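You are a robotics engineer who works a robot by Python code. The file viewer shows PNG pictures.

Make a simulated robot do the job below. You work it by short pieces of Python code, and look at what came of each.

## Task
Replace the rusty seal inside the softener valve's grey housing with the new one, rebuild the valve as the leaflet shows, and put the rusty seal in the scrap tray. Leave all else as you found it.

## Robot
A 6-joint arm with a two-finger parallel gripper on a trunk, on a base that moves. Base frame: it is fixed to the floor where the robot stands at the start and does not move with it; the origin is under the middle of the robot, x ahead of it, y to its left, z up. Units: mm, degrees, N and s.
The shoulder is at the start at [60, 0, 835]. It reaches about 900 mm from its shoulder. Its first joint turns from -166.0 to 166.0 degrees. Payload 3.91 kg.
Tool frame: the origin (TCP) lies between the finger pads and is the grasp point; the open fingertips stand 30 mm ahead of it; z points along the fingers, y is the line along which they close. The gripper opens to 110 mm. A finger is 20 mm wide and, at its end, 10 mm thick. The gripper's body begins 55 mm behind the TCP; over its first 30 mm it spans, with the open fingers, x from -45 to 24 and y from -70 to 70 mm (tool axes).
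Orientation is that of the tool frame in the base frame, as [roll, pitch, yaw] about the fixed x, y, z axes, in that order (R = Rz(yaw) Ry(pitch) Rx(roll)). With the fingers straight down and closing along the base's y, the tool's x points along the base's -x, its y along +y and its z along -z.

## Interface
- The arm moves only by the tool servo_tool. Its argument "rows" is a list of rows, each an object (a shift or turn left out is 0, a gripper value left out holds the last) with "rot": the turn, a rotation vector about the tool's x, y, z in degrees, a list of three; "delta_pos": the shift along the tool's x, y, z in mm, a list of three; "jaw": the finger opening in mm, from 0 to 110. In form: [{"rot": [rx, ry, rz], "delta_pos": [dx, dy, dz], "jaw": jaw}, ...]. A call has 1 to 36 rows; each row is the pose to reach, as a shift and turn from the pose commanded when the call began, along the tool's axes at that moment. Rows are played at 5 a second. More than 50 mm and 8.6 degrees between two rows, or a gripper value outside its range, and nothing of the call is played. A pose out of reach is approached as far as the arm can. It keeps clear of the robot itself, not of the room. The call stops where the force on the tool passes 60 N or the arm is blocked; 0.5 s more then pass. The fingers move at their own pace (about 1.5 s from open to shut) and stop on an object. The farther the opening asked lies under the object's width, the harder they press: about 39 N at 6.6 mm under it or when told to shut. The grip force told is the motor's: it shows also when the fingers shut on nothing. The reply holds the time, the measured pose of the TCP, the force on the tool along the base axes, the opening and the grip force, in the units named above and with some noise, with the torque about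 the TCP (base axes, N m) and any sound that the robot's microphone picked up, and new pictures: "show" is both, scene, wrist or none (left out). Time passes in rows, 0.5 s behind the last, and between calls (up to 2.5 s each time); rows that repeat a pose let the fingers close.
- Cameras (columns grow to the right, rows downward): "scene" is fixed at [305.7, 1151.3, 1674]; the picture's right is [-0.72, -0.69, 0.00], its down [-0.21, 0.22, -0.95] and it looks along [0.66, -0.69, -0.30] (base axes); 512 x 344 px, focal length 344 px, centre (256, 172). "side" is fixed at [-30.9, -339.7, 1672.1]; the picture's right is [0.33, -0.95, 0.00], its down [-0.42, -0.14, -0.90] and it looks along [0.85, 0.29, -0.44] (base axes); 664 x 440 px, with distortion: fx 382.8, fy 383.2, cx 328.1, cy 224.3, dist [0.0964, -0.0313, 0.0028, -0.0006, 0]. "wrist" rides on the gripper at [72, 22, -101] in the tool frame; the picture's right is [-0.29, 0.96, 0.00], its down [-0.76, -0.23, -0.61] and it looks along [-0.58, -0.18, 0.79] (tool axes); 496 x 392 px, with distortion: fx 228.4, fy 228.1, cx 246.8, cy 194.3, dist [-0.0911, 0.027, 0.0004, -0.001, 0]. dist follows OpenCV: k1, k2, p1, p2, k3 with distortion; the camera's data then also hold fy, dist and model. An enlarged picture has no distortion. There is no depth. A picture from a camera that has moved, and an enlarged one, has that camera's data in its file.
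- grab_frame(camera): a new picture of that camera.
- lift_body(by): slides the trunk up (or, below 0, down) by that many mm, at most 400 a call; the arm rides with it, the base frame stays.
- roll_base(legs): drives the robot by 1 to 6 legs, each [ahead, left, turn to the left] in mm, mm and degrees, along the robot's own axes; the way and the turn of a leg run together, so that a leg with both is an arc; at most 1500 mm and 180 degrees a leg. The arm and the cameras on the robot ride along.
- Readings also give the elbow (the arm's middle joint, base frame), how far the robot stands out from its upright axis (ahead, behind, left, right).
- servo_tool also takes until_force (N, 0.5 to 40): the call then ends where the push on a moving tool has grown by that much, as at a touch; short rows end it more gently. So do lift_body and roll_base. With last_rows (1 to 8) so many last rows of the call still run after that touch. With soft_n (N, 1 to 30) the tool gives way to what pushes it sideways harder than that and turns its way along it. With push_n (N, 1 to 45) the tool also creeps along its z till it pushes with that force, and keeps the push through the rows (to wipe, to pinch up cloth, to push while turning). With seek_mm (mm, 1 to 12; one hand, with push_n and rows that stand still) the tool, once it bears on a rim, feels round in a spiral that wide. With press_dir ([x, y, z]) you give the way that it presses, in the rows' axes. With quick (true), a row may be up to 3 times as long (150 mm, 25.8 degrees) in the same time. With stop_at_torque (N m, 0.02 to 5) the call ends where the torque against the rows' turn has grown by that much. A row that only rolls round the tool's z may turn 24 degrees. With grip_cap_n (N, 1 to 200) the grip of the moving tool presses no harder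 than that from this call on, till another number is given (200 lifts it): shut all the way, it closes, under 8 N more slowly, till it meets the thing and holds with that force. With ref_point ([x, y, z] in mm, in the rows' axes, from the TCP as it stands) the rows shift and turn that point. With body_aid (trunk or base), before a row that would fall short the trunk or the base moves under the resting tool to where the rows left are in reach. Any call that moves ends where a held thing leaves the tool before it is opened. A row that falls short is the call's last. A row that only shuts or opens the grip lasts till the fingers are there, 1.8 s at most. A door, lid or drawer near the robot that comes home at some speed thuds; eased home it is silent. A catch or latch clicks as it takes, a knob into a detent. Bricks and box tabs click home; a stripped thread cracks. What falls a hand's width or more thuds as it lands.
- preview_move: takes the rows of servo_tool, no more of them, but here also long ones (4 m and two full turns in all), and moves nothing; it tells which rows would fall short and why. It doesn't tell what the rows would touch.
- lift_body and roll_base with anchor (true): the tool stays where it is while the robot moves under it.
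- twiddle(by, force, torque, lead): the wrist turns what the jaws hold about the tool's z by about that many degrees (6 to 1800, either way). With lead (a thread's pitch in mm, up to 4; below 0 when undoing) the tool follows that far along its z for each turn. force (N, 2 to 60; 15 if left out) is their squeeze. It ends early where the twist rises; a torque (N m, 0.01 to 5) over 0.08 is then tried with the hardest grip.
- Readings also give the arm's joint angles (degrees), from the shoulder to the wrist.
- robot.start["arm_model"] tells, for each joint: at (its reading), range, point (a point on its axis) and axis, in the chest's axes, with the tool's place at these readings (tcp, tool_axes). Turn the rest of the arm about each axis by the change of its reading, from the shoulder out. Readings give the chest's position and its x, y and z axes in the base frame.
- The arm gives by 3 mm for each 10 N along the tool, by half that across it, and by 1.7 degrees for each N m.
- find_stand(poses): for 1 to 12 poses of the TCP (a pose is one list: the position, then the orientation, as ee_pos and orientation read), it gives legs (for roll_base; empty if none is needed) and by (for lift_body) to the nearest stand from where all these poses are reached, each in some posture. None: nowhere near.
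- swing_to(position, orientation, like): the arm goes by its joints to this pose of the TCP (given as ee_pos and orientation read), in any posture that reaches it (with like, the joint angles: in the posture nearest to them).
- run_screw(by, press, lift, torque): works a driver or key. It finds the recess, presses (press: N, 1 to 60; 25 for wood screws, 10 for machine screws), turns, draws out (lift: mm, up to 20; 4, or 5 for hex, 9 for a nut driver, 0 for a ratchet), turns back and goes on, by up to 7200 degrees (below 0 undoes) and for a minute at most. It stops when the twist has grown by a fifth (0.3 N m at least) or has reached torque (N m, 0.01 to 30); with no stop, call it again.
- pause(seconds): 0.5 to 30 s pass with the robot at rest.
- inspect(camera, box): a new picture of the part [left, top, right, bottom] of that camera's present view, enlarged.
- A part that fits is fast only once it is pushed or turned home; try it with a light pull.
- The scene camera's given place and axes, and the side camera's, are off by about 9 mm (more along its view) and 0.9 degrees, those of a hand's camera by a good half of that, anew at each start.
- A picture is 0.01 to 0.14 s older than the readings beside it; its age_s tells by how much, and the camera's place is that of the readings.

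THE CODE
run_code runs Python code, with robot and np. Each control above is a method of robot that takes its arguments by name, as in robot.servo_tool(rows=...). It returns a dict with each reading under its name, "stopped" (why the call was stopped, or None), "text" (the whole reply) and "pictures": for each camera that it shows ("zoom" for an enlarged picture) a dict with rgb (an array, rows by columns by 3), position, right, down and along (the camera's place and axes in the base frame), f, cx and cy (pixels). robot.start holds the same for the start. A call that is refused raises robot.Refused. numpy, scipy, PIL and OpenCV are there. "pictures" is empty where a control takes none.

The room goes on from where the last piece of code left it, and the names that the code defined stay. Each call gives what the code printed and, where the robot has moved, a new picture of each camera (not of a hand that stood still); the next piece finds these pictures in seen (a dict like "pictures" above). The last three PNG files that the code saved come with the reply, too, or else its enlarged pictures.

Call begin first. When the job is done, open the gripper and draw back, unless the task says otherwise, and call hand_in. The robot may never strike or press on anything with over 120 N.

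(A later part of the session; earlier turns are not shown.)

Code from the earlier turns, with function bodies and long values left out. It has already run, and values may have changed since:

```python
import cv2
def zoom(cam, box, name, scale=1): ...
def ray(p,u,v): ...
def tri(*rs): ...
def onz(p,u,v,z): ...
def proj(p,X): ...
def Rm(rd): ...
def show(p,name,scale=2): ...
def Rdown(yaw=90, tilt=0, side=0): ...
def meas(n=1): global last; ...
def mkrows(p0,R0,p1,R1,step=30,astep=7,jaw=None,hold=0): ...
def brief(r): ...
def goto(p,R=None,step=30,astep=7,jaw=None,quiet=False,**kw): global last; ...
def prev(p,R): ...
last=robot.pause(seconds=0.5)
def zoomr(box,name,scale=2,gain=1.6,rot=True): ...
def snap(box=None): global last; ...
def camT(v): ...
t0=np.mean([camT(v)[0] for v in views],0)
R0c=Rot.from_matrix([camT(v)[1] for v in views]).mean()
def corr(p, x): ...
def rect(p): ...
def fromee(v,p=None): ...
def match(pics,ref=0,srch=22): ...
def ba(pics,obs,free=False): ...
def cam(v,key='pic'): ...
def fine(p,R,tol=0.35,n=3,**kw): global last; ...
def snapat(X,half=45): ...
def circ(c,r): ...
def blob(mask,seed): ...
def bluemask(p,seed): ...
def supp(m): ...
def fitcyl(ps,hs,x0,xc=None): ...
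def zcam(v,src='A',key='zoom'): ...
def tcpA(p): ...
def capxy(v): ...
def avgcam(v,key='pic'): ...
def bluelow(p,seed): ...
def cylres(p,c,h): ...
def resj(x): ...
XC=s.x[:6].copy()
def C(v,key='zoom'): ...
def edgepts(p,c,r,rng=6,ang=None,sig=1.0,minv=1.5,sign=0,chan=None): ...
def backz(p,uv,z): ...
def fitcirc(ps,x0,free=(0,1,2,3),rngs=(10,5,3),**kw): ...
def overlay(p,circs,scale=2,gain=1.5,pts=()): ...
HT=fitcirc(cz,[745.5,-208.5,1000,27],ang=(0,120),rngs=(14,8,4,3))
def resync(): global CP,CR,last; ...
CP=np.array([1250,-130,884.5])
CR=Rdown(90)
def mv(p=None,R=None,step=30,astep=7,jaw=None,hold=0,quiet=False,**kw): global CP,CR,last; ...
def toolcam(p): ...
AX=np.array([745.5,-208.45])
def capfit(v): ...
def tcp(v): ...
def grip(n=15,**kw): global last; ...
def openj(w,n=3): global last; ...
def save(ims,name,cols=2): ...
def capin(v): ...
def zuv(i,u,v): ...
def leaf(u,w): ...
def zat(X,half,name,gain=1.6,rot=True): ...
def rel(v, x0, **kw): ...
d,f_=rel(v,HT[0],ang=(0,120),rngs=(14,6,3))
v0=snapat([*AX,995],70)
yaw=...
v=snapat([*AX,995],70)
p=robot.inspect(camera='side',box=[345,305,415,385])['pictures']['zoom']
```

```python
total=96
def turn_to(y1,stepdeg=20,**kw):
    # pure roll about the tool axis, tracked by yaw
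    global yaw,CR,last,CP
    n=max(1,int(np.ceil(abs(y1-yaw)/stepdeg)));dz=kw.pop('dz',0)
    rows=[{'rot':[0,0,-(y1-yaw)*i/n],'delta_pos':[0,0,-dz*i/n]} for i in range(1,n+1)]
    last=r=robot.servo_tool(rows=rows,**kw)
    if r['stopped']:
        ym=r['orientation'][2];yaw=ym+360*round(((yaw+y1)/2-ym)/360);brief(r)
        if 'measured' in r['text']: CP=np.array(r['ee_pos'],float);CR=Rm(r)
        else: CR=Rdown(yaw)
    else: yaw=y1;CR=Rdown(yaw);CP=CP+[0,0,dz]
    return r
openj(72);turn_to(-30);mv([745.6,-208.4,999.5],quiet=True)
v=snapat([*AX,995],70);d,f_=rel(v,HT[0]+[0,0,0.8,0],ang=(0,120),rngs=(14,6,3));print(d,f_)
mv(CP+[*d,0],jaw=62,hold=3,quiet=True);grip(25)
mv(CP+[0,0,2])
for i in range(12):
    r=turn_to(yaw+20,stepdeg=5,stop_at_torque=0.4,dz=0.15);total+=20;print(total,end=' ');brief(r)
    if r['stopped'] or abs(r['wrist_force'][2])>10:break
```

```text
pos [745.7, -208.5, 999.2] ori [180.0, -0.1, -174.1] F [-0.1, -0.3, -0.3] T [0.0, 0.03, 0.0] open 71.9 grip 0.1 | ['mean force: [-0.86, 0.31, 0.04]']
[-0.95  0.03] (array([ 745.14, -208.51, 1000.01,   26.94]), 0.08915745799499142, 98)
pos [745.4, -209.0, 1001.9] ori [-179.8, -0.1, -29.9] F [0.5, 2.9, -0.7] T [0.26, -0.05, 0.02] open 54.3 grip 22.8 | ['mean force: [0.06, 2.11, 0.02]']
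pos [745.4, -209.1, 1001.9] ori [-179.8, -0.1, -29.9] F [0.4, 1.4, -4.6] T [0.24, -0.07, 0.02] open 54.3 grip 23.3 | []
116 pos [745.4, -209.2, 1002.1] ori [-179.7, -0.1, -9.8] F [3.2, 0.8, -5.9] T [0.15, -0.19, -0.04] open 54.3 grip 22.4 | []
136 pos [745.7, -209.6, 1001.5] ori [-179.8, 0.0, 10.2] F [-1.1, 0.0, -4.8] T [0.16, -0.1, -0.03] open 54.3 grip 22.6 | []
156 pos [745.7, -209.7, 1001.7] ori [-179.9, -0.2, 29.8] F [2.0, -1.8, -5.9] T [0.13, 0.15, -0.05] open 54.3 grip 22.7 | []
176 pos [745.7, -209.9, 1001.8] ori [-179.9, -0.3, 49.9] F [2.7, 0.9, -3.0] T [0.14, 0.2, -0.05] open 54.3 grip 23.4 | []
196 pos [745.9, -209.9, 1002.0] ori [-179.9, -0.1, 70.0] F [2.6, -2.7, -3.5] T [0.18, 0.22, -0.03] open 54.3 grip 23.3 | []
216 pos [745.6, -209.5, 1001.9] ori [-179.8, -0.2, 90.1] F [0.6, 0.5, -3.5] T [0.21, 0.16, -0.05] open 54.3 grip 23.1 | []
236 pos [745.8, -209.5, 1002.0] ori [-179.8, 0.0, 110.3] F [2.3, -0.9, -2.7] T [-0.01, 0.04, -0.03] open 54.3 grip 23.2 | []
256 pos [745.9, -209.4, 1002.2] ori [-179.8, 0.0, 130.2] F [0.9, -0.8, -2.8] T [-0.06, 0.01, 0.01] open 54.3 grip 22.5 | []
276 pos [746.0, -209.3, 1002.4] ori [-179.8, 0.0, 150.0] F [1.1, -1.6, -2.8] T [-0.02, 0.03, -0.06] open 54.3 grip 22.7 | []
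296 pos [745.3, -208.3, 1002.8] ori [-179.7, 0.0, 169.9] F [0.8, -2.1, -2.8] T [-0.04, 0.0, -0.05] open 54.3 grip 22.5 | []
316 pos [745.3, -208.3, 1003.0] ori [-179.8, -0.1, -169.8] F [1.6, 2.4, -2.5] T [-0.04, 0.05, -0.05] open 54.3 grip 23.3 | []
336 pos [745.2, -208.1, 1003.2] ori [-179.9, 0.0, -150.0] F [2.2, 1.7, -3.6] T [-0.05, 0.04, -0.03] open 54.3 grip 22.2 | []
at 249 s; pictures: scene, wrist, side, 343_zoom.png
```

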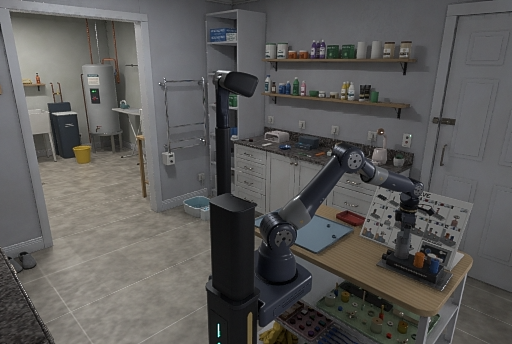

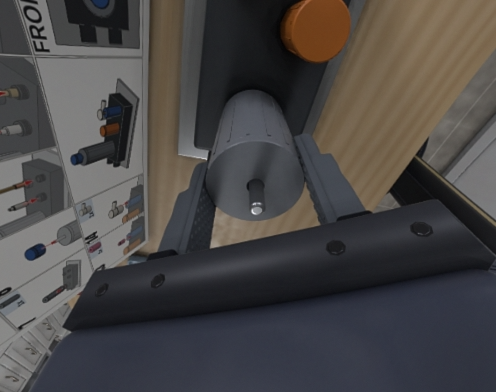

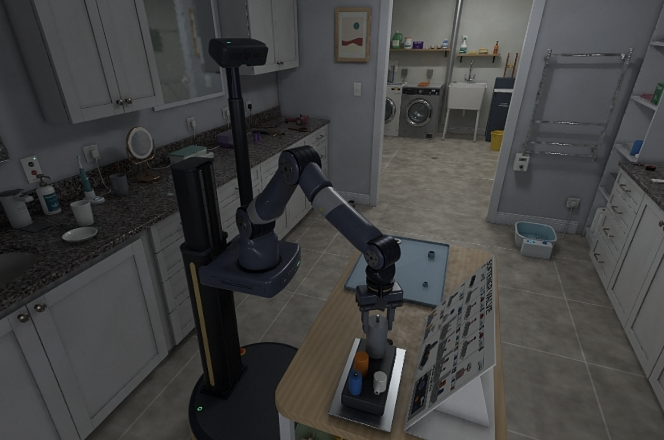

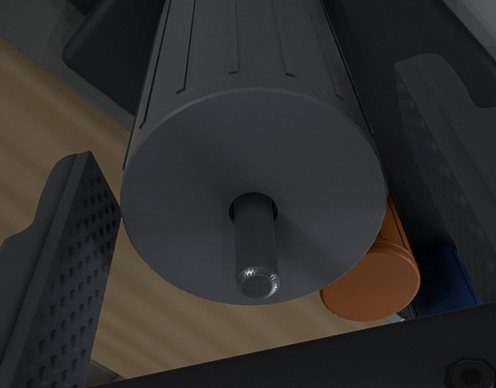

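```python
print(CP);r=mv(CP+[0,0,8],step=0.7,until_force=7);print(CP)
v=snapat([*AX,995],70)
p=robot.inspect(camera='scene',box=[380,215,430,265])['pictures']['zoom']
save([overlay(C(v),[]),overlay(p,[])],'a')
```

```text
[ 744.65 -208.37 1003.3 ]
pos [745.2, -208.1, 1003.2] ori [-179.9, 0.0, -150.0] F [0.7, -1.1, -0.7] T [0.02, -0.02, 0.02] open 54.3 grip 22.7 | ["stopped in row 8: the force on the tool changed by as much as was asked; the commanded pose now lies on the row's line, as far along as the tool got"]
[ 744.65 -208.37 1003.2 ]
at 252 s; pictures: scene, wrist, side, a.png
```

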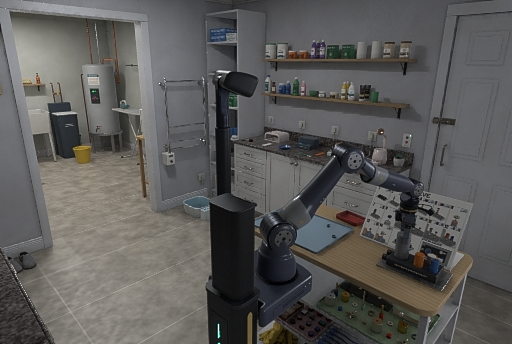

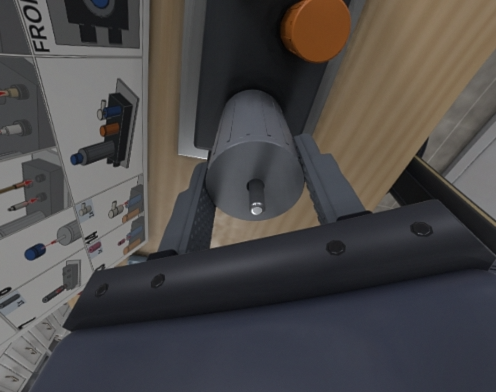

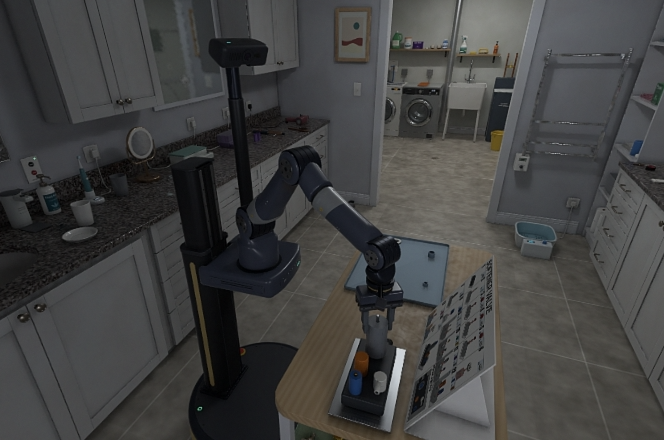

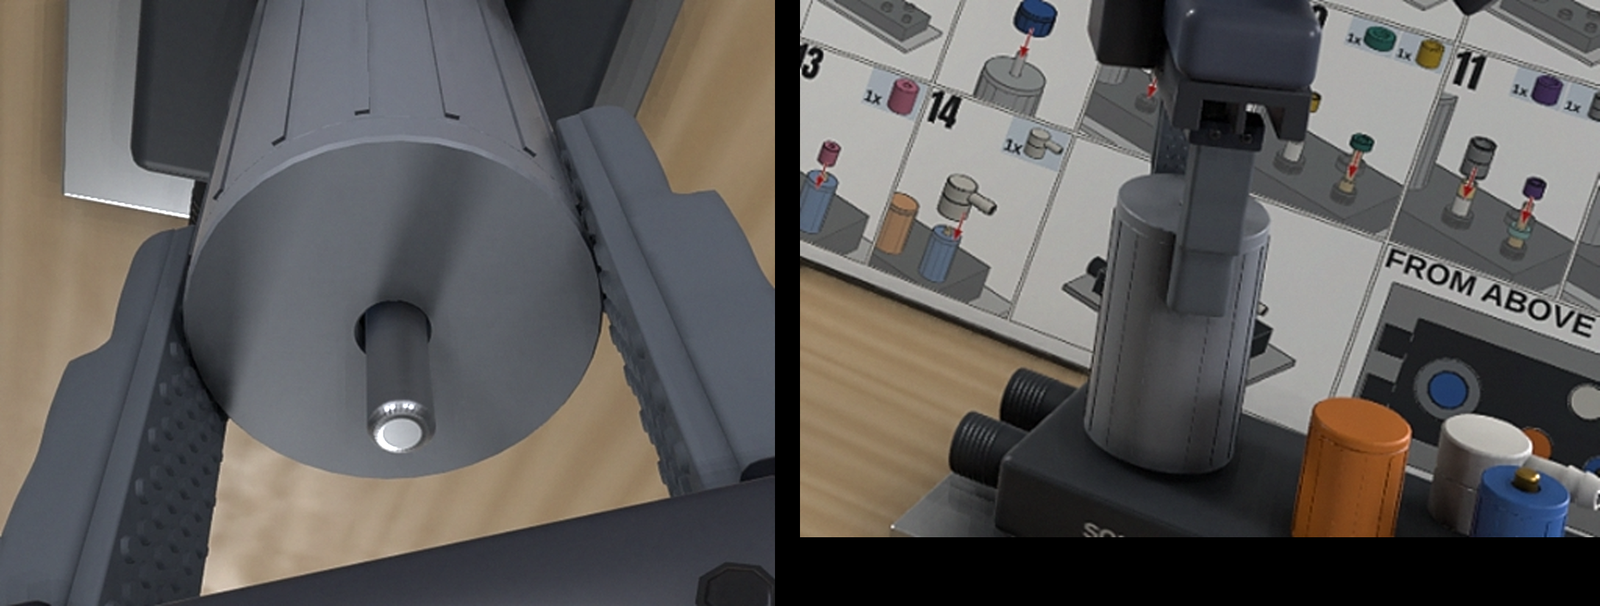

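```python
openj(72);turn_to(-30);mv([745.3,-208.4,1002],quiet=True)
v=snapat([*AX,998],70);d,f_=rel(v,HT[0]+[0,0,2.8,0],ang=(0,120),rngs=(14,6,3));print(d,f_)
mv(CP+[*d,0],jaw=62,hold=3,quiet=True);grip(25)
mv(CP+[0,0,2.5])
for i in range(12):
    r=turn_to(yaw+20,stepdeg=5,stop_at_torque=0.4,dz=0.17);total+=20;print(total,end=' ');brief(r)
    if r['stopped'] or abs(r['wrist_force'][2])>10:break
print(CP);r=mv(CP+[0,0,6],step=0.7,until_force=7);print(CP)
```

```text
pos [744.5, -208.9, 1004.0] ori [-179.9, 0.1, -150.0] F [-0.2, -0.8, -0.2] T [0.0, 0.02, 0.0] open 72.0 grip 0.1 | ['mean force: [0.51, 0.14, -0.3]']
[ 1.02 -1.31] (array([ 746.8 , -209.42, 1002.01,   26.94]), 0.04682931522016531, 93)
pos [748.2, -209.0, 1001.8] ori [-179.9, -0.2, -29.8] F [3.1, 0.6, -0.4] T [-0.02, 0.03, -0.04] open 54.5 grip 23.4 | ['mean force: [2.65, 0.89, 0.07]']
pos [748.2, -209.0, 1001.8] ori [-179.9, -0.2, -29.8] F [3.2, 1.4, -3.9] T [-0.06, 0.02, -0.02] open 54.5 grip 23.1 | []
356 pos [748.3, -208.6, 1002.0] ori [-179.9, -0.2, -9.9] F [0.6, 3.8, -5.3] T [-0.08, -0.02, -0.07] open 54.5 grip 22.8 | []
376 pos [748.4, -208.6, 1001.6] ori [-179.8, -0.3, 10.3] F [2.0, 4.6, -6.5] T [-0.04, 0.0, -0.03] open 54.5 grip 22.5 | []
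396 pos [748.2, -208.1, 1001.7] ori [-179.9, -0.3, 30.1] F [-0.3, 3.9, -7.2] T [-0.02, -0.16, -0.02] open 54.5 grip 23.1 | []
416 pos [747.9, -207.3, 1003.2] ori [-179.9, -0.2, 50.1] F [1.0, 6.0, -5.9] T [0.07, -0.11, -0.05] open 54.5 grip 23.6 | []
436 pos [747.5, -207.0, 1003.4] ori [-180.0, -0.1, 70.1] F [0.6, 4.2, -7.3] T [0.14, 0.21, -0.02] open 54.5 grip 23.1 | []
456 pos [745.1, -206.9, 1001.9] ori [-180.0, -0.3, 90.1] F [-1.8, 6.3, -6.7] T [0.07, 0.21, -0.03] open 54.5 grip 23.1 | []
476 pos [744.7, -207.0, 1002.1] ori [179.9, -0.2, 109.9] F [-2.8, 7.8, -8.4] T [0.13, 0.26, -0.06] open 54.5 grip 23.0 | []
496 pos [744.1, -207.4, 1003.7] ori [-180.0, -0.3, 130.0] F [-4.5, 6.4, -8.6] T [0.15, 0.21, -0.04] open 54.5 grip 22.9 | []
516 pos [743.8, -207.8, 1003.8] ori [-180.0, -0.2, 150.0] F [-3.9, 6.3, -8.5] T [0.02, 0.21, -0.05] open 54.5 grip 22.9 | []
536 pos [743.9, -208.6, 1003.9] ori [-180.0, -0.2, 169.8] F [-3.5, 5.2, -8.3] T [0.06, 0.22, -0.01] open 54.5 grip 22.5 | []
556 pos [743.9, -209.1, 1004.1] ori [-180.0, -0.1, -169.9] F [-5.2, 3.2, -7.4] T [-0.15, -0.11, -0.06] open 54.5 grip 22.8 | []
576 pos [744.3, -209.2, 1003.7] ori [180.0, -0.2, -149.9] F [-3.6, 2.1, -8.1] T [-0.09, -0.01, -0.05] open 54.5 grip 23.1 | []
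[ 746.32 -209.71 1006.54]
pos [744.3, -209.2, 1003.7] ori [180.0, -0.2, -149.8] F [-4.0, 3.0, -1.9] T [-0.01, -0.04, 0.01] open 54.5 grip 23.3 | ["stopped in row 6: the force on the tool changed by as much as was asked; the commanded pose now lies on the row's line, as far along as the tool got"]
[ 746.32 -209.71 1003.7 ]
at 275 s; pictures: scene, wrist, side, 372_zoom.png
```

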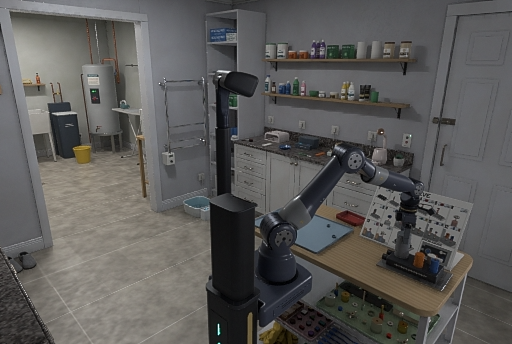

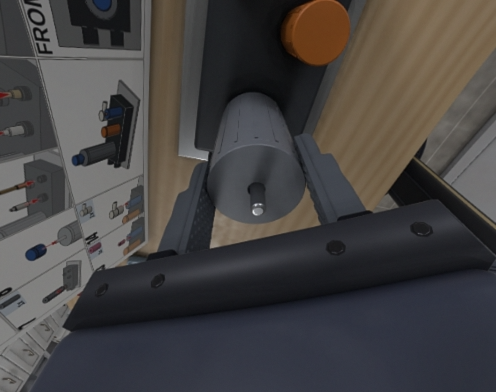

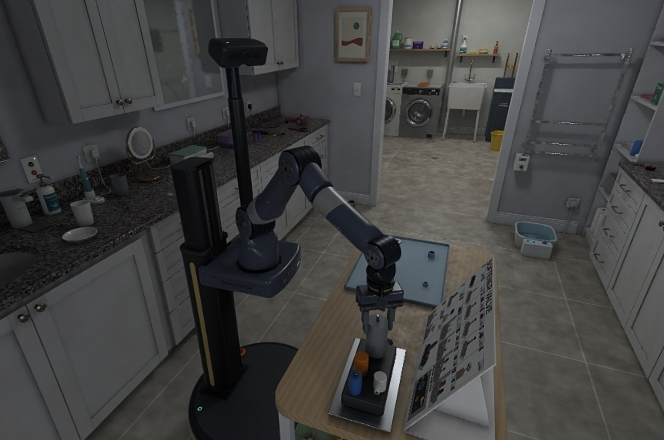

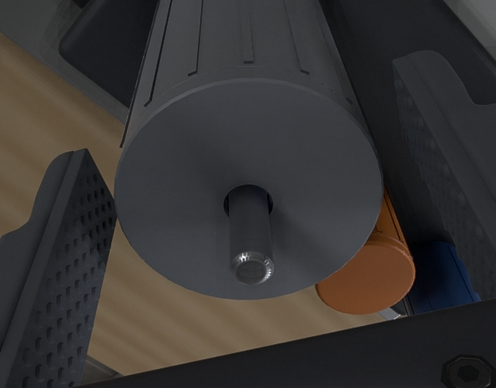

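```python
openj(72);turn_to(-30);mv([745.2,-208.2,1004],quiet=True)
v=snapat([*AX,1000],70);f_=fitcirc([C(v)],HT[0]+[0,0,4.5,0],free=(0,1,2),ang=(0,180),rngs=(14,6,3));print(f_,tcp(v)[0])
mv(jaw=62,hold=3,quiet=True);grip(25)
mv(CP+[0,0,2.0])
for i in range(12):
    r=turn_to(yaw+20,stepdeg=5,stop_at_torque=0.4,dz=0.14);total+=20;print(total,end=' ');brief(r)
    if r['stopped'] or abs(r['wrist_force'][2])>10:break
print(CP);r=mv(CP+[0,0,6],step=0.7,until_force=7);print(CP)
```

```text
pos [744.7, -209.5, 1003.9] ori [180.0, -0.1, -149.9] F [-0.4, 0.5, 1.4] T [-0.02, 0.01, -0.01] open 72.4 grip 0.1 | ['mean force: [-0.39, 0.4, -0.18]']
(array([ 746.68, -209.38, 1003.49,   26.94]), 0.059982539819491976, 152) [ 746.4  -208.21 1004.44]
pos [745.2, -208.5, 1003.7] ori [179.7, -0.1, -29.8] F [0.3, -1.2, 0.1] T [-0.04, -0.01, 0.02] open 54.5 grip 22.1 | ['mean force: [0.84, -1.12, 0.14]']
pos [745.2, -208.5, 1003.7] ori [179.7, -0.1, -29.8] F [0.9, -1.0, -5.3] T [-0.07, 0.01, 0.0] open 54.5 grip 22.8 | []
596 pos [745.1, -208.6, 1003.9] ori [179.8, -0.2, -10.2] F [-1.1, 1.9, -5.4] T [-0.07, 0.0, -0.01] open 54.5 grip 22.4 | []
616 pos [745.1, -208.8, 1004.0] ori [179.8, -0.1, 10.1] F [-0.9, 3.4, -9.5] T [-0.06, 0.01, -0.04] open 54.5 grip 22.5 | []
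636 pos [745.2, -208.9, 1004.2] ori [179.8, -0.1, 30.1] F [1.2, 2.1, -7.3] T [-0.03, -0.01, -0.04] open 54.5 grip 23.2 | []
656 pos [745.0, -207.7, 1004.3] ori [179.8, -0.1, 50.1] F [0.5, -0.7, -7.1] T [-0.11, 0.05, -0.07] open 54.5 grip 22.9 | []
676 pos [745.1, -207.8, 1004.4] ori [179.8, 0.0, 70.2] F [1.7, 0.6, -6.9] T [-0.05, 0.0, -0.01] open 54.5 grip 22.4 | []
696 pos [745.2, -207.8, 1004.6] ori [179.8, 0.0, 90.3] F [2.3, -1.6, -6.9] T [-0.06, -0.05, -0.06] open 54.5 grip 23.0 | []
716 pos [745.3, -207.8, 1004.8] ori [179.8, 0.0, 109.9] F [2.0, -2.9, -6.4] T [-0.02, 0.0, -0.05] open 54.5 grip 23.1 | []
736 pos [745.9, -209.4, 1005.6] ori [179.8, 0.0, 129.8] F [0.9, -1.5, -3.1] T [0.0, -0.03, -0.03] open 54.5 grip 22.5 | []
756 pos [746.0, -209.4, 1005.8] ori [179.7, 0.0, 150.0] F [1.6, -2.2, -6.3] T [0.0, 0.0, -0.05] open 54.5 grip 22.4 | []
776 pos [746.1, -209.3, 1006.0] ori [179.8, 0.0, 169.8] F [1.3, -0.7, -5.8] T [-0.06, 0.03, -0.07] open 54.5 grip 22.8 | []
796 pos [746.4, -208.6, 1005.6] ori [179.8, 0.2, -169.9] F [2.7, -2.0, -5.8] T [-0.06, -0.01, -0.05] open 54.5 grip 22.6 | []
816 pos [746.4, -208.5, 1005.7] ori [179.8, 0.1, -150.2] F [1.7, -2.0, -7.6] T [-0.06, 0.03, -0.02] open 54.5 grip 22.4 | []
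[ 745.2  -208.2  1007.68]
pos [746.4, -208.5, 1005.7] ori [179.8, 0.1, -150.2] F [1.3, -2.2, -1.6] T [0.02, 0.01, 0.07] open 54.5 grip 22.9 | ["stopped in row 6: the force on the tool changed by as much as was asked; the commanded pose now lies on the row's line, as far along as the tool got"]
[ 745.2 -208.2 1005.7]
at 299 s; pictures: scene, wrist, side, 396_zoom.png
```

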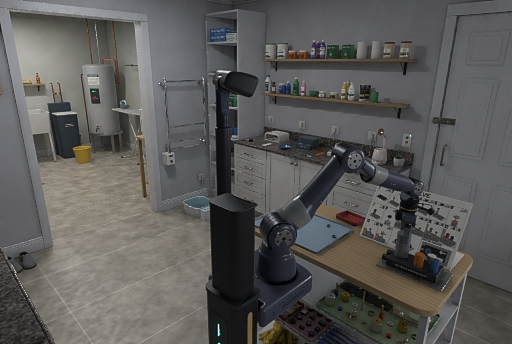

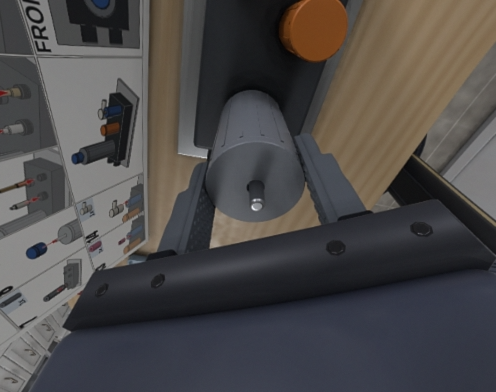

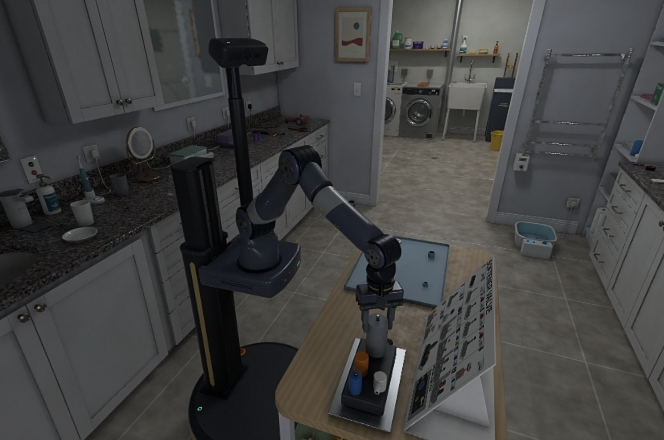

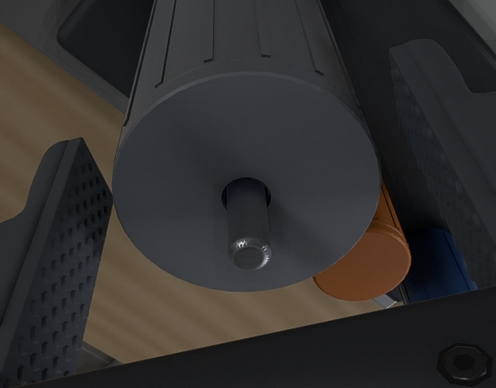

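```python
openj(72);turn_to(-30);mv([745.2,-208.2,1006],quiet=True)
v=snapat([*AX,1002],70);f_=fitcirc([C(v)],HT[0]+[0,0,6.5,0],free=(0,1,2),ang=(0,180),rngs=(14,6,3));print(f_,tcp(v)[0])
mv(jaw=62,hold=3,quiet=True);grip(25)
mv(CP+[0,0,2.0])
for i in range(12):
    r=turn_to(yaw+20,stepdeg=5,stop_at_torque=0.4,dz=0.15);total+=20;print(total,end=' ');brief(r)
    if r['stopped'] or abs(r['wrist_force'][2])>12:break
print(CP);r=mv(CP+[0,0,6],step=0.7,until_force=7);print(CP)
p=robot.inspect(camera='scene',box=[380,215,430,265])['pictures']['zoom']
save([overlay(p,[])],'a')
```

```text
pos [746.3, -207.9, 1006.5] ori [179.8, 0.1, -150.2] F [0.1, -0.5, -0.5] T [-0.02, -0.01, -0.01] open 71.7 grip 0.0 | ['mean force: [0.49, -0.1, -0.34]']
(array([ 746.83, -209.4 , 1006.06,   26.94]), 0.061008770132174206, 150) [ 746.39 -208.91 1006.47]
pos [745.3, -208.1, 1005.4] ori [-180.0, 0.2, -29.8] F [-0.9, 0.7, 1.2] T [0.01, 0.01, 0.02] open 53.9 grip 22.8 | ['mean force: [-1.35, 0.67, 1.94]']
pos [745.3, -208.1, 1005.4] ori [-180.0, 0.2, -29.8] F [-1.7, 0.7, -3.4] T [-0.06, 0.0, 0.02] open 53.9 grip 23.2 | []
836 pos [745.3, -208.1, 1005.6] ori [-179.9, -0.1, -9.9] F [-0.9, 1.6, -6.2] T [-0.11, -0.01, -0.02] open 53.9 grip 22.7 | []
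856 pos [745.3, -208.1, 1005.8] ori [-179.9, -0.1, 9.8] F [0.1, 0.6, -6.1] T [-0.02, 0.04, -0.03] open 53.9 grip 23.1 | []
876 pos [745.7, -210.2, 1008.0] ori [-179.9, -0.1, 30.0] F [1.0, -1.8, -6.7] T [-0.05, 0.04, -0.07] open 53.9 grip 23.0 | []
896 pos [745.7, -210.2, 1008.2] ori [-179.9, -0.1, 49.9] F [1.6, -1.5, -7.2] T [-0.04, -0.02, -0.03] open 53.9 grip 22.8 | []
916 pos [745.8, -210.3, 1008.4] ori [-179.9, -0.2, 69.9] F [-0.9, 1.1, -7.5] T [-0.12, -0.01, -0.03] open 53.9 grip 22.9 | []
936 pos [745.8, -210.3, 1008.5] ori [-179.9, -0.1, 89.7] F [-1.0, 1.3, -2.9] T [-0.02, 0.0, -0.06] open 53.9 grip 22.8 | []
956 pos [746.4, -209.1, 1008.4] ori [-179.9, 0.0, 109.7] F [1.5, -1.2, -3.6] T [-0.03, 0.01, -0.02] open 53.9 grip 22.6 | []
976 pos [746.4, -209.1, 1008.6] ori [-179.9, 0.0, 130.1] F [0.9, -1.4, -3.7] T [-0.02, -0.01, -0.01] open 53.9 grip 22.2 | []
996 pos [746.4, -209.1, 1008.7] ori [-180.0, 0.0, 150.0] F [1.6, -0.7, -3.7] T [0.01, -0.02, -0.05] open 53.9 grip 22.8 | []
1016 pos [746.4, -209.1, 1008.9] ori [-179.8, 0.1, 170.2] F [1.3, -0.8, -4.3] T [-0.08, 0.0, -0.03] open 53.9 grip 23.0 | []
1036 pos [745.1, -209.8, 1008.7] ori [-179.9, 0.0, -170.2] F [1.3, -0.8, -4.0] T [-0.02, 0.0, -0.08] open 53.9 grip 23.1 | []
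1056 pos [745.1, -209.7, 1008.8] ori [-179.9, -0.1, -149.9] F [0.7, -1.0, -3.5] T [-0.03, 0.0, -0.03] open 53.9 grip 23.1 | []
[ 745.2 -208.2 1009.8]
pos [745.1, -209.8, 1008.8] ori [-179.9, -0.1, -149.9] F [-0.9, 1.4, -3.4] T [-0.01, 0.01, -0.01] open 53.9 grip 23.2 | ["stopped in row 6: the force on the tool changed by as much as was asked; the commanded pose now lies on the row's line, as far along as the tool got"]
[ 745.2 -208.2 1008.8]
at 322 s; pictures: scene, wrist, side, a.png
```

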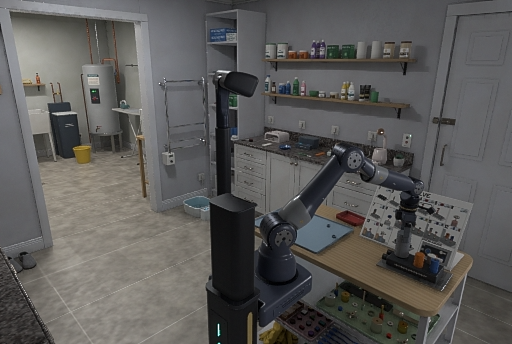

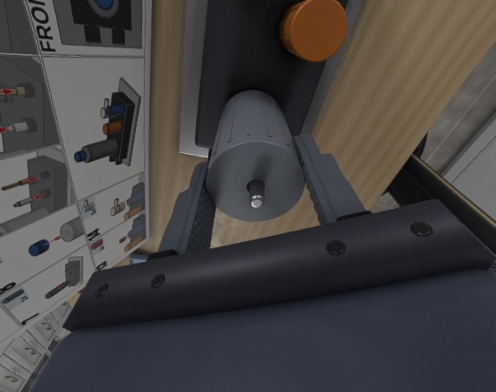

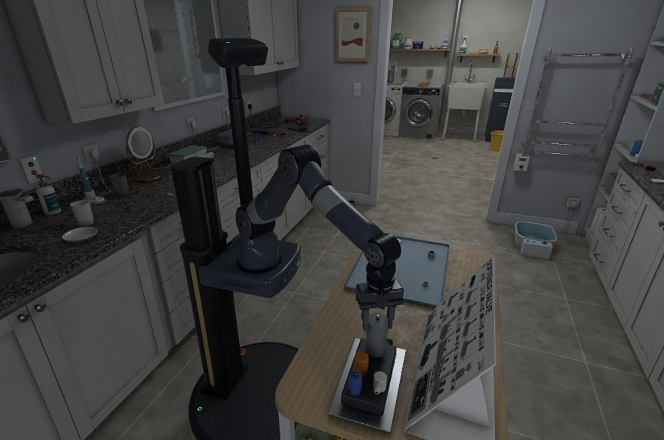

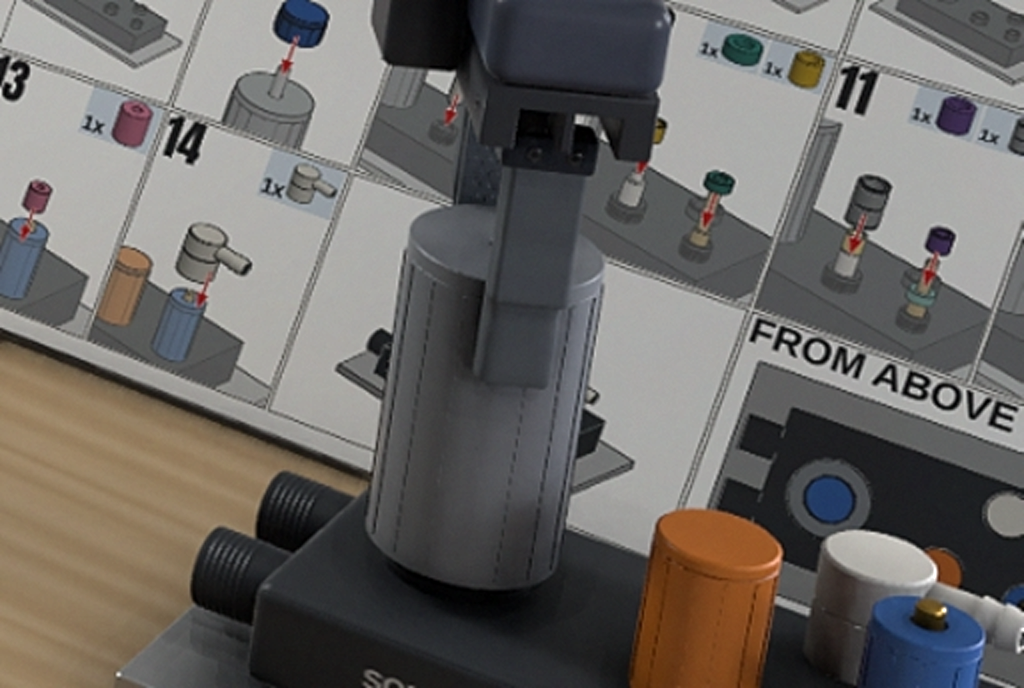

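```python
openj(72);turn_to(-30);mv([745.5,-208.4,1008],quiet=True)
v=snapat([*AX,1004],70);f_=fitcirc([C(v)],HT[0]+[0,0,8.5,0],free=(0,1,2),ang=(0,180),rngs=(14,6,3));print(f_,tcp(v)[0])
mv(jaw=62,hold=3,quiet=True);grip(25)
mv(CP+[0,0,2.5])
for i in range(6):
    r=turn_to(yaw+20,stepdeg=5,stop_at_torque=0.4,dz=0.17);total+=20;print(total,end=' ');brief(r)
    if r['stopped'] or abs(r['wrist_force'][2])>12:break
print(CP);r=mv(CP+[0,0,6],step=0.7,until_force=6);print(CP)
```

```text
pos [745.6, -210.2, 1009.1] ori [-180.0, -0.1, -149.9] F [0.2, -0.8, -0.2] T [0.0, 0.01, -0.01] open 72.2 grip 0.0 | ['mean force: [0.01, 0.38, -0.87]']
(array([ 746.13, -209.25, 1007.62,   26.94]), 0.05875681575887448, 148) [ 745.87 -208.33 1008.16]
pos [745.3, -208.1, 1007.7] ori [-179.8, 0.0, -30.1] F [-2.2, -0.1, 2.6] T [-0.03, 0.0, -0.02] open 54.6 grip 22.7 | ['mean force: [-1.82, 0.42, 2.09]']
pos [745.3, -208.2, 1007.7] ori [-179.8, 0.0, -30.1] F [-1.8, -0.2, -5.6] T [-0.08, -0.01, -0.03] open 54.6 grip 23.0 | []
1076 pos [745.3, -208.2, 1007.8] ori [-179.8, 0.0, -10.1] F [-0.9, 2.5, -7.0] T [-0.06, -0.02, 0.0] open 54.3 grip 22.7 | []
1096 pos [746.3, -209.4, 1009.7] ori [-180.0, -0.2, 10.2] F [-1.5, 1.4, -0.3] T [0.04, 0.06, 0.0] open 54.5 grip 23.2 | []
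1116 pos [746.7, -209.7, 1009.9] ori [-179.8, 0.1, 30.1] F [-0.8, 0.0, -1.1] T [0.0, 0.1, 0.01] open 54.3 grip 22.8 | []
1136 pos [746.0, -208.9, 1010.6] ori [180.0, -0.2, 50.2] F [0.1, 0.0, -1.3] T [0.01, -0.03, 0.04] open 54.3 grip 22.7 | []
1156 pos [747.1, -209.2, 1009.9] ori [-179.8, 0.1, 70.1] F [0.1, 0.4, -1.7] T [0.02, -0.01, 0.01] open 54.3 grip 22.9 | []
1176 pos [746.4, -210.4, 1010.4] ori [-179.9, -0.1, 89.9] F [0.2, 0.2, -1.1] T [0.04, 0.03, -0.02] open 54.3 grip 22.7 | []
[ 745.5  -208.4  1011.52]
pos [746.4, -208.3, 1016.7] ori [-179.9, -0.1, 89.8] F [-0.3, -0.8, -1.5] T [0.01, -0.01, -0.05] open 54.3 grip 22.3 | []
[ 745.5  -208.4  1017.52]
at 339 s; pictures: scene, wrist, side, 445_zoom.png
```

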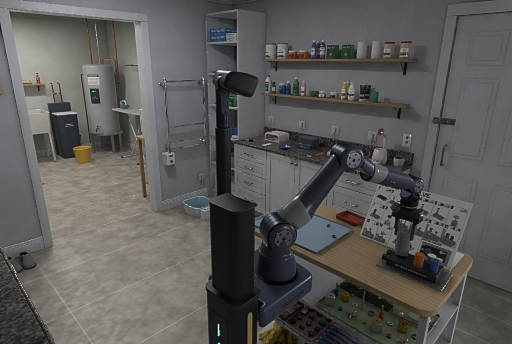

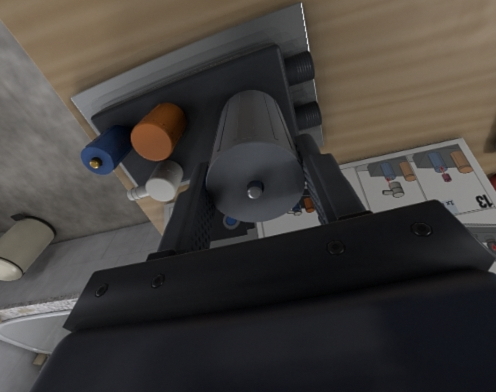

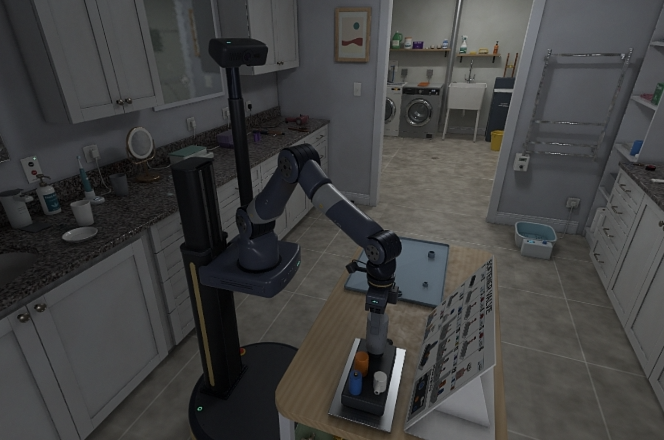

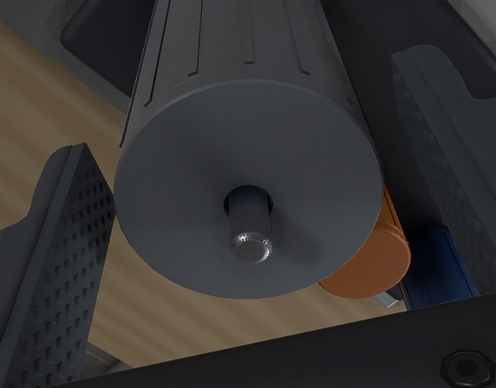

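```python
v=snapat([*AX,1010],70);h_hold=v
def infit(v,x0,free=(0,1,2),**kw):
    # fit a level circle in a frame fixed to the tool: origin TCP, axes as world at yaw 90
    p=dict(v['zoom']);p['position']=Rdown(90).apply(t0);p['right'],p['down'],p['along']=(Rdown(90)*R0c).as_matrix().T
    p=corr(p,XC);return fitcirc([p],x0,free=free,**kw),p
print(infit(v,[0,0,0,26.94],ang=(0,180),rngs=(14,6,3))[0])
for i in range(5):
    r=mv(CP+[0,0,26],step=4,until_force=4)
    if r['stopped']:break
p=robot.inspect(camera='scene',box=[378,200,432,265])['pictures']['zoom']
p2=robot.inspect(camera='side',box=[345,295,415,385])['pictures']['zoom']
save([overlay(p,[]),overlay(p2,[])],'a')
```

```text
(array([ 0.28,  0.6 , -0.81, 26.94]), 0.07845427615060885, 169)
pos [747.0, -208.9, 1042.3] ori [-179.9, -0.1, 89.8] F [-0.1, 1.2, -1.6] T [0.0, -0.02, 0.0] open 54.3 grip 22.6 | []
pos [745.8, -209.8, 1069.9] ori [-179.9, 0.0, 89.8] F [-0.2, -0.4, -1.3] T [0.0, -0.03, -0.03] open 54.3 grip 22.7 | []
pos [745.5, -208.5, 1095.1] ori [-179.9, -0.1, 89.8] F [-0.7, -0.4, -1.9] T [-0.02, -0.01, -0.01] open 54.3 grip 22.7 | []
pos [745.3, -207.8, 1121.4] ori [-179.9, -0.1, 89.8] F [-0.1, 0.3, -1.2] T [0.0, 0.01, 0.03] open 54.3 grip 22.6 | []
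pos [745.1, -207.6, 1146.7] ori [-179.9, -0.1, 89.8] F [0.9, 0.3, -0.4] T [-0.02, 0.02, -0.02] open 54.3 grip 22.4 | []
at 348 s; pictures: scene, wrist, side, a.png
```

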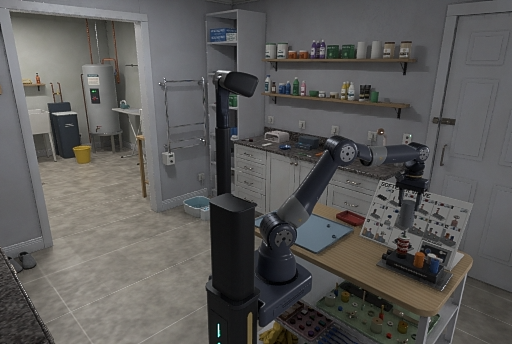

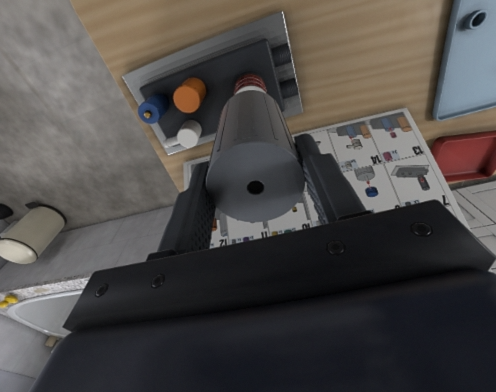

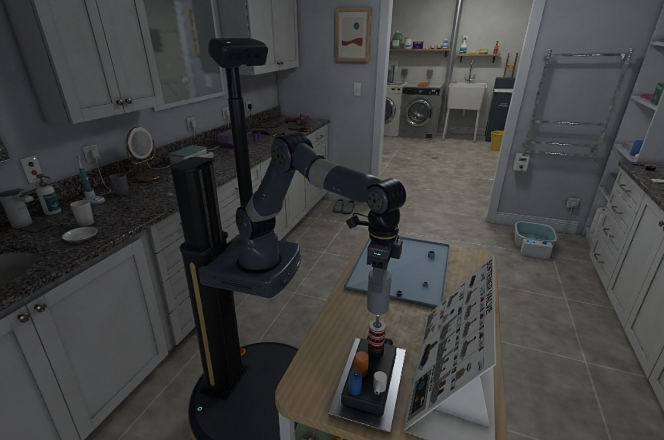

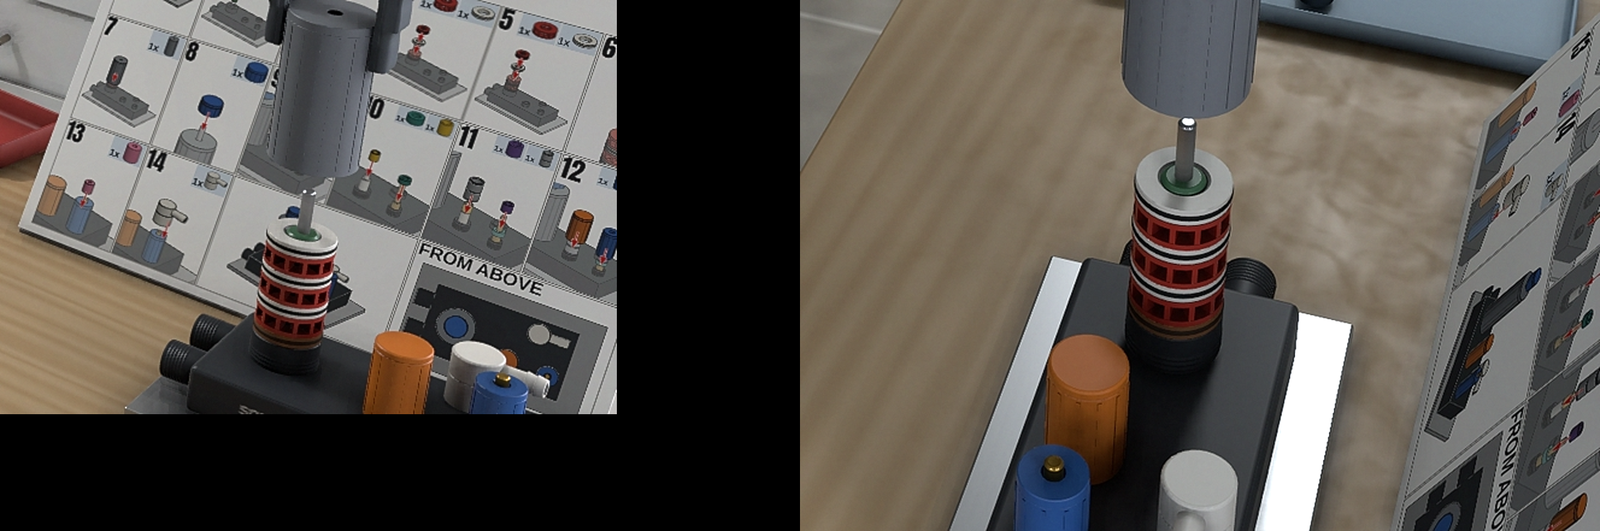

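```python
ref_scene=robot.inspect(camera='scene',box=[388,228,420,262])['pictures']['zoom']
mv(CP+[0,0,12],quiet=True);mv([900,-170,1160],quiet=True);mv([1275,-275,1060],quiet=True);mv([1275,-275,975],step=15,quiet=True)
r=mv([1275,-275,945],step=1.5,until_force=3);print(CP)
P_h=CP.copy()
if r['stopped']:
    openj(76);v=snapat(CP,70);print(infit(v,[0,0,0,26.94],ang=(0,180),rngs=(14,6,3))[0])
    mv(CP+[0,0,90],step=15,quiet=True)
ref_side=robot.inspect(camera='side',box=[355,305,400,365])['pictures']['zoom']
save([overlay(ref_scene,[]),overlay(ref_side,[])],'a')
```

```text
pos [1276.5, -276.1, 956.9] ori [-179.8, -0.1, 89.8] F [0.5, -0.4, 1.4] T [0.02, -0.02, 0.0] open 54.3 grip 23.1 | ["stopped in row 15: the force on the tool changed by as much as was asked; the commanded pose now lies on the row's line, as far along as the tool got"]
[1275.  -275.   956.9]
pos [1274.8, -273.6, 957.4] ori [179.9, 0.3, 89.8] F [-0.4, 0.0, 0.9] T [0.01, 0.0, -0.01] open 76.5 grip 0.1 | ['mean force: [0.07, -0.13, -0.09]']
(array([ 0.34,  0.63, -1.07, 26.94]), 0.03246159215256483, 156)
at 364 s; pictures: scene, wrist, side, a.png
```

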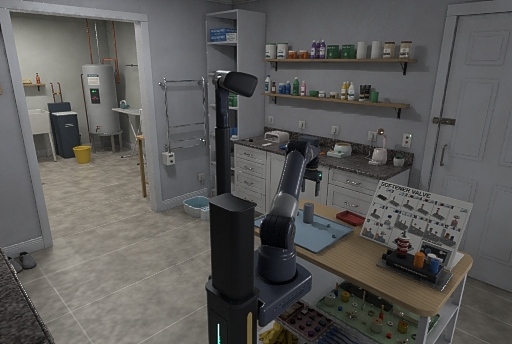

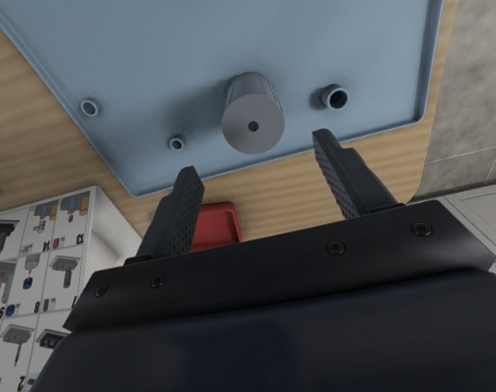

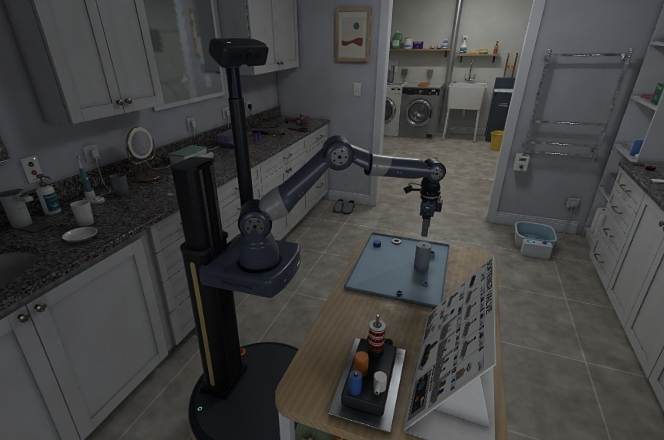

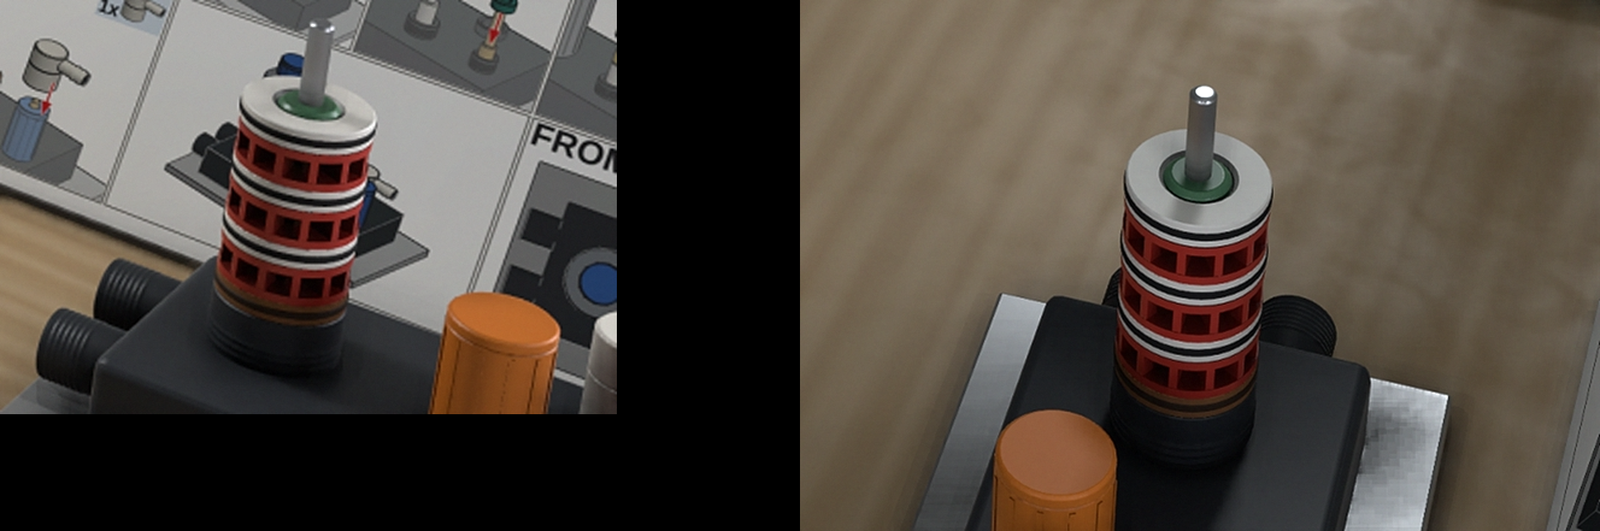

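```python
mv([900,-170,1100],quiet=True);mv([*AX,1070],quiet=True)
stv=[]
for yw in (0,170,90):
    mv([*AX,1062],Rdown(yw),quiet=True);stv.append(snapat([*AX,995],45))
yaw=90
TOP=fitcirc([C(v) for v in stv],[*AX,988,21],rngs=(25,12,5,3),ang=(70,180),sign=-1);print(TOP)
save([overlay(C(v),[TOP[0]],gain=1.2) for v in stv],'a')
mv([780,-100,1070],quiet=True);prev([790,-105,1000],Rdown(90,35));mv([790,-105,1000],Rdown(90,35),jaw=110)
sidev=snapat([*AX,960],75)
a=overlay(C(sidev),[],gain=1.5);pc2=C(sidev)
d=pc2['position'][:2]-TOP[0][:2];d/=np.linalg.norm(d)
for z in range(895,1000,5):
    u,w=proj(pc2,[*(TOP[0][:2]+21*d),z])[0];cv2.line(a,(int(2*u-8),int(2*w+1)),(int(2*u+8),int(2*w+1)),(0,255,0),1);cv2.putText(a,str(z),(int(2*u+12),int(2*w+5)),0,0.4,(255,255,0),1)
save([a],'b')
```

```text
(array([ 746.42, -208.61,  989.47,   21.14]), 0.1200536607984155, 252)
every row is in reach
pos [791.4, -104.6, 998.4] ori [179.9, 35.1, 90.0] F [-1.0, -0.1, -1.0] T [-0.01, -0.01, -0.01] open 110.0 grip 0.1 | []
at 386 s; pictures: scene, wrist, side, a.png, b.png
```

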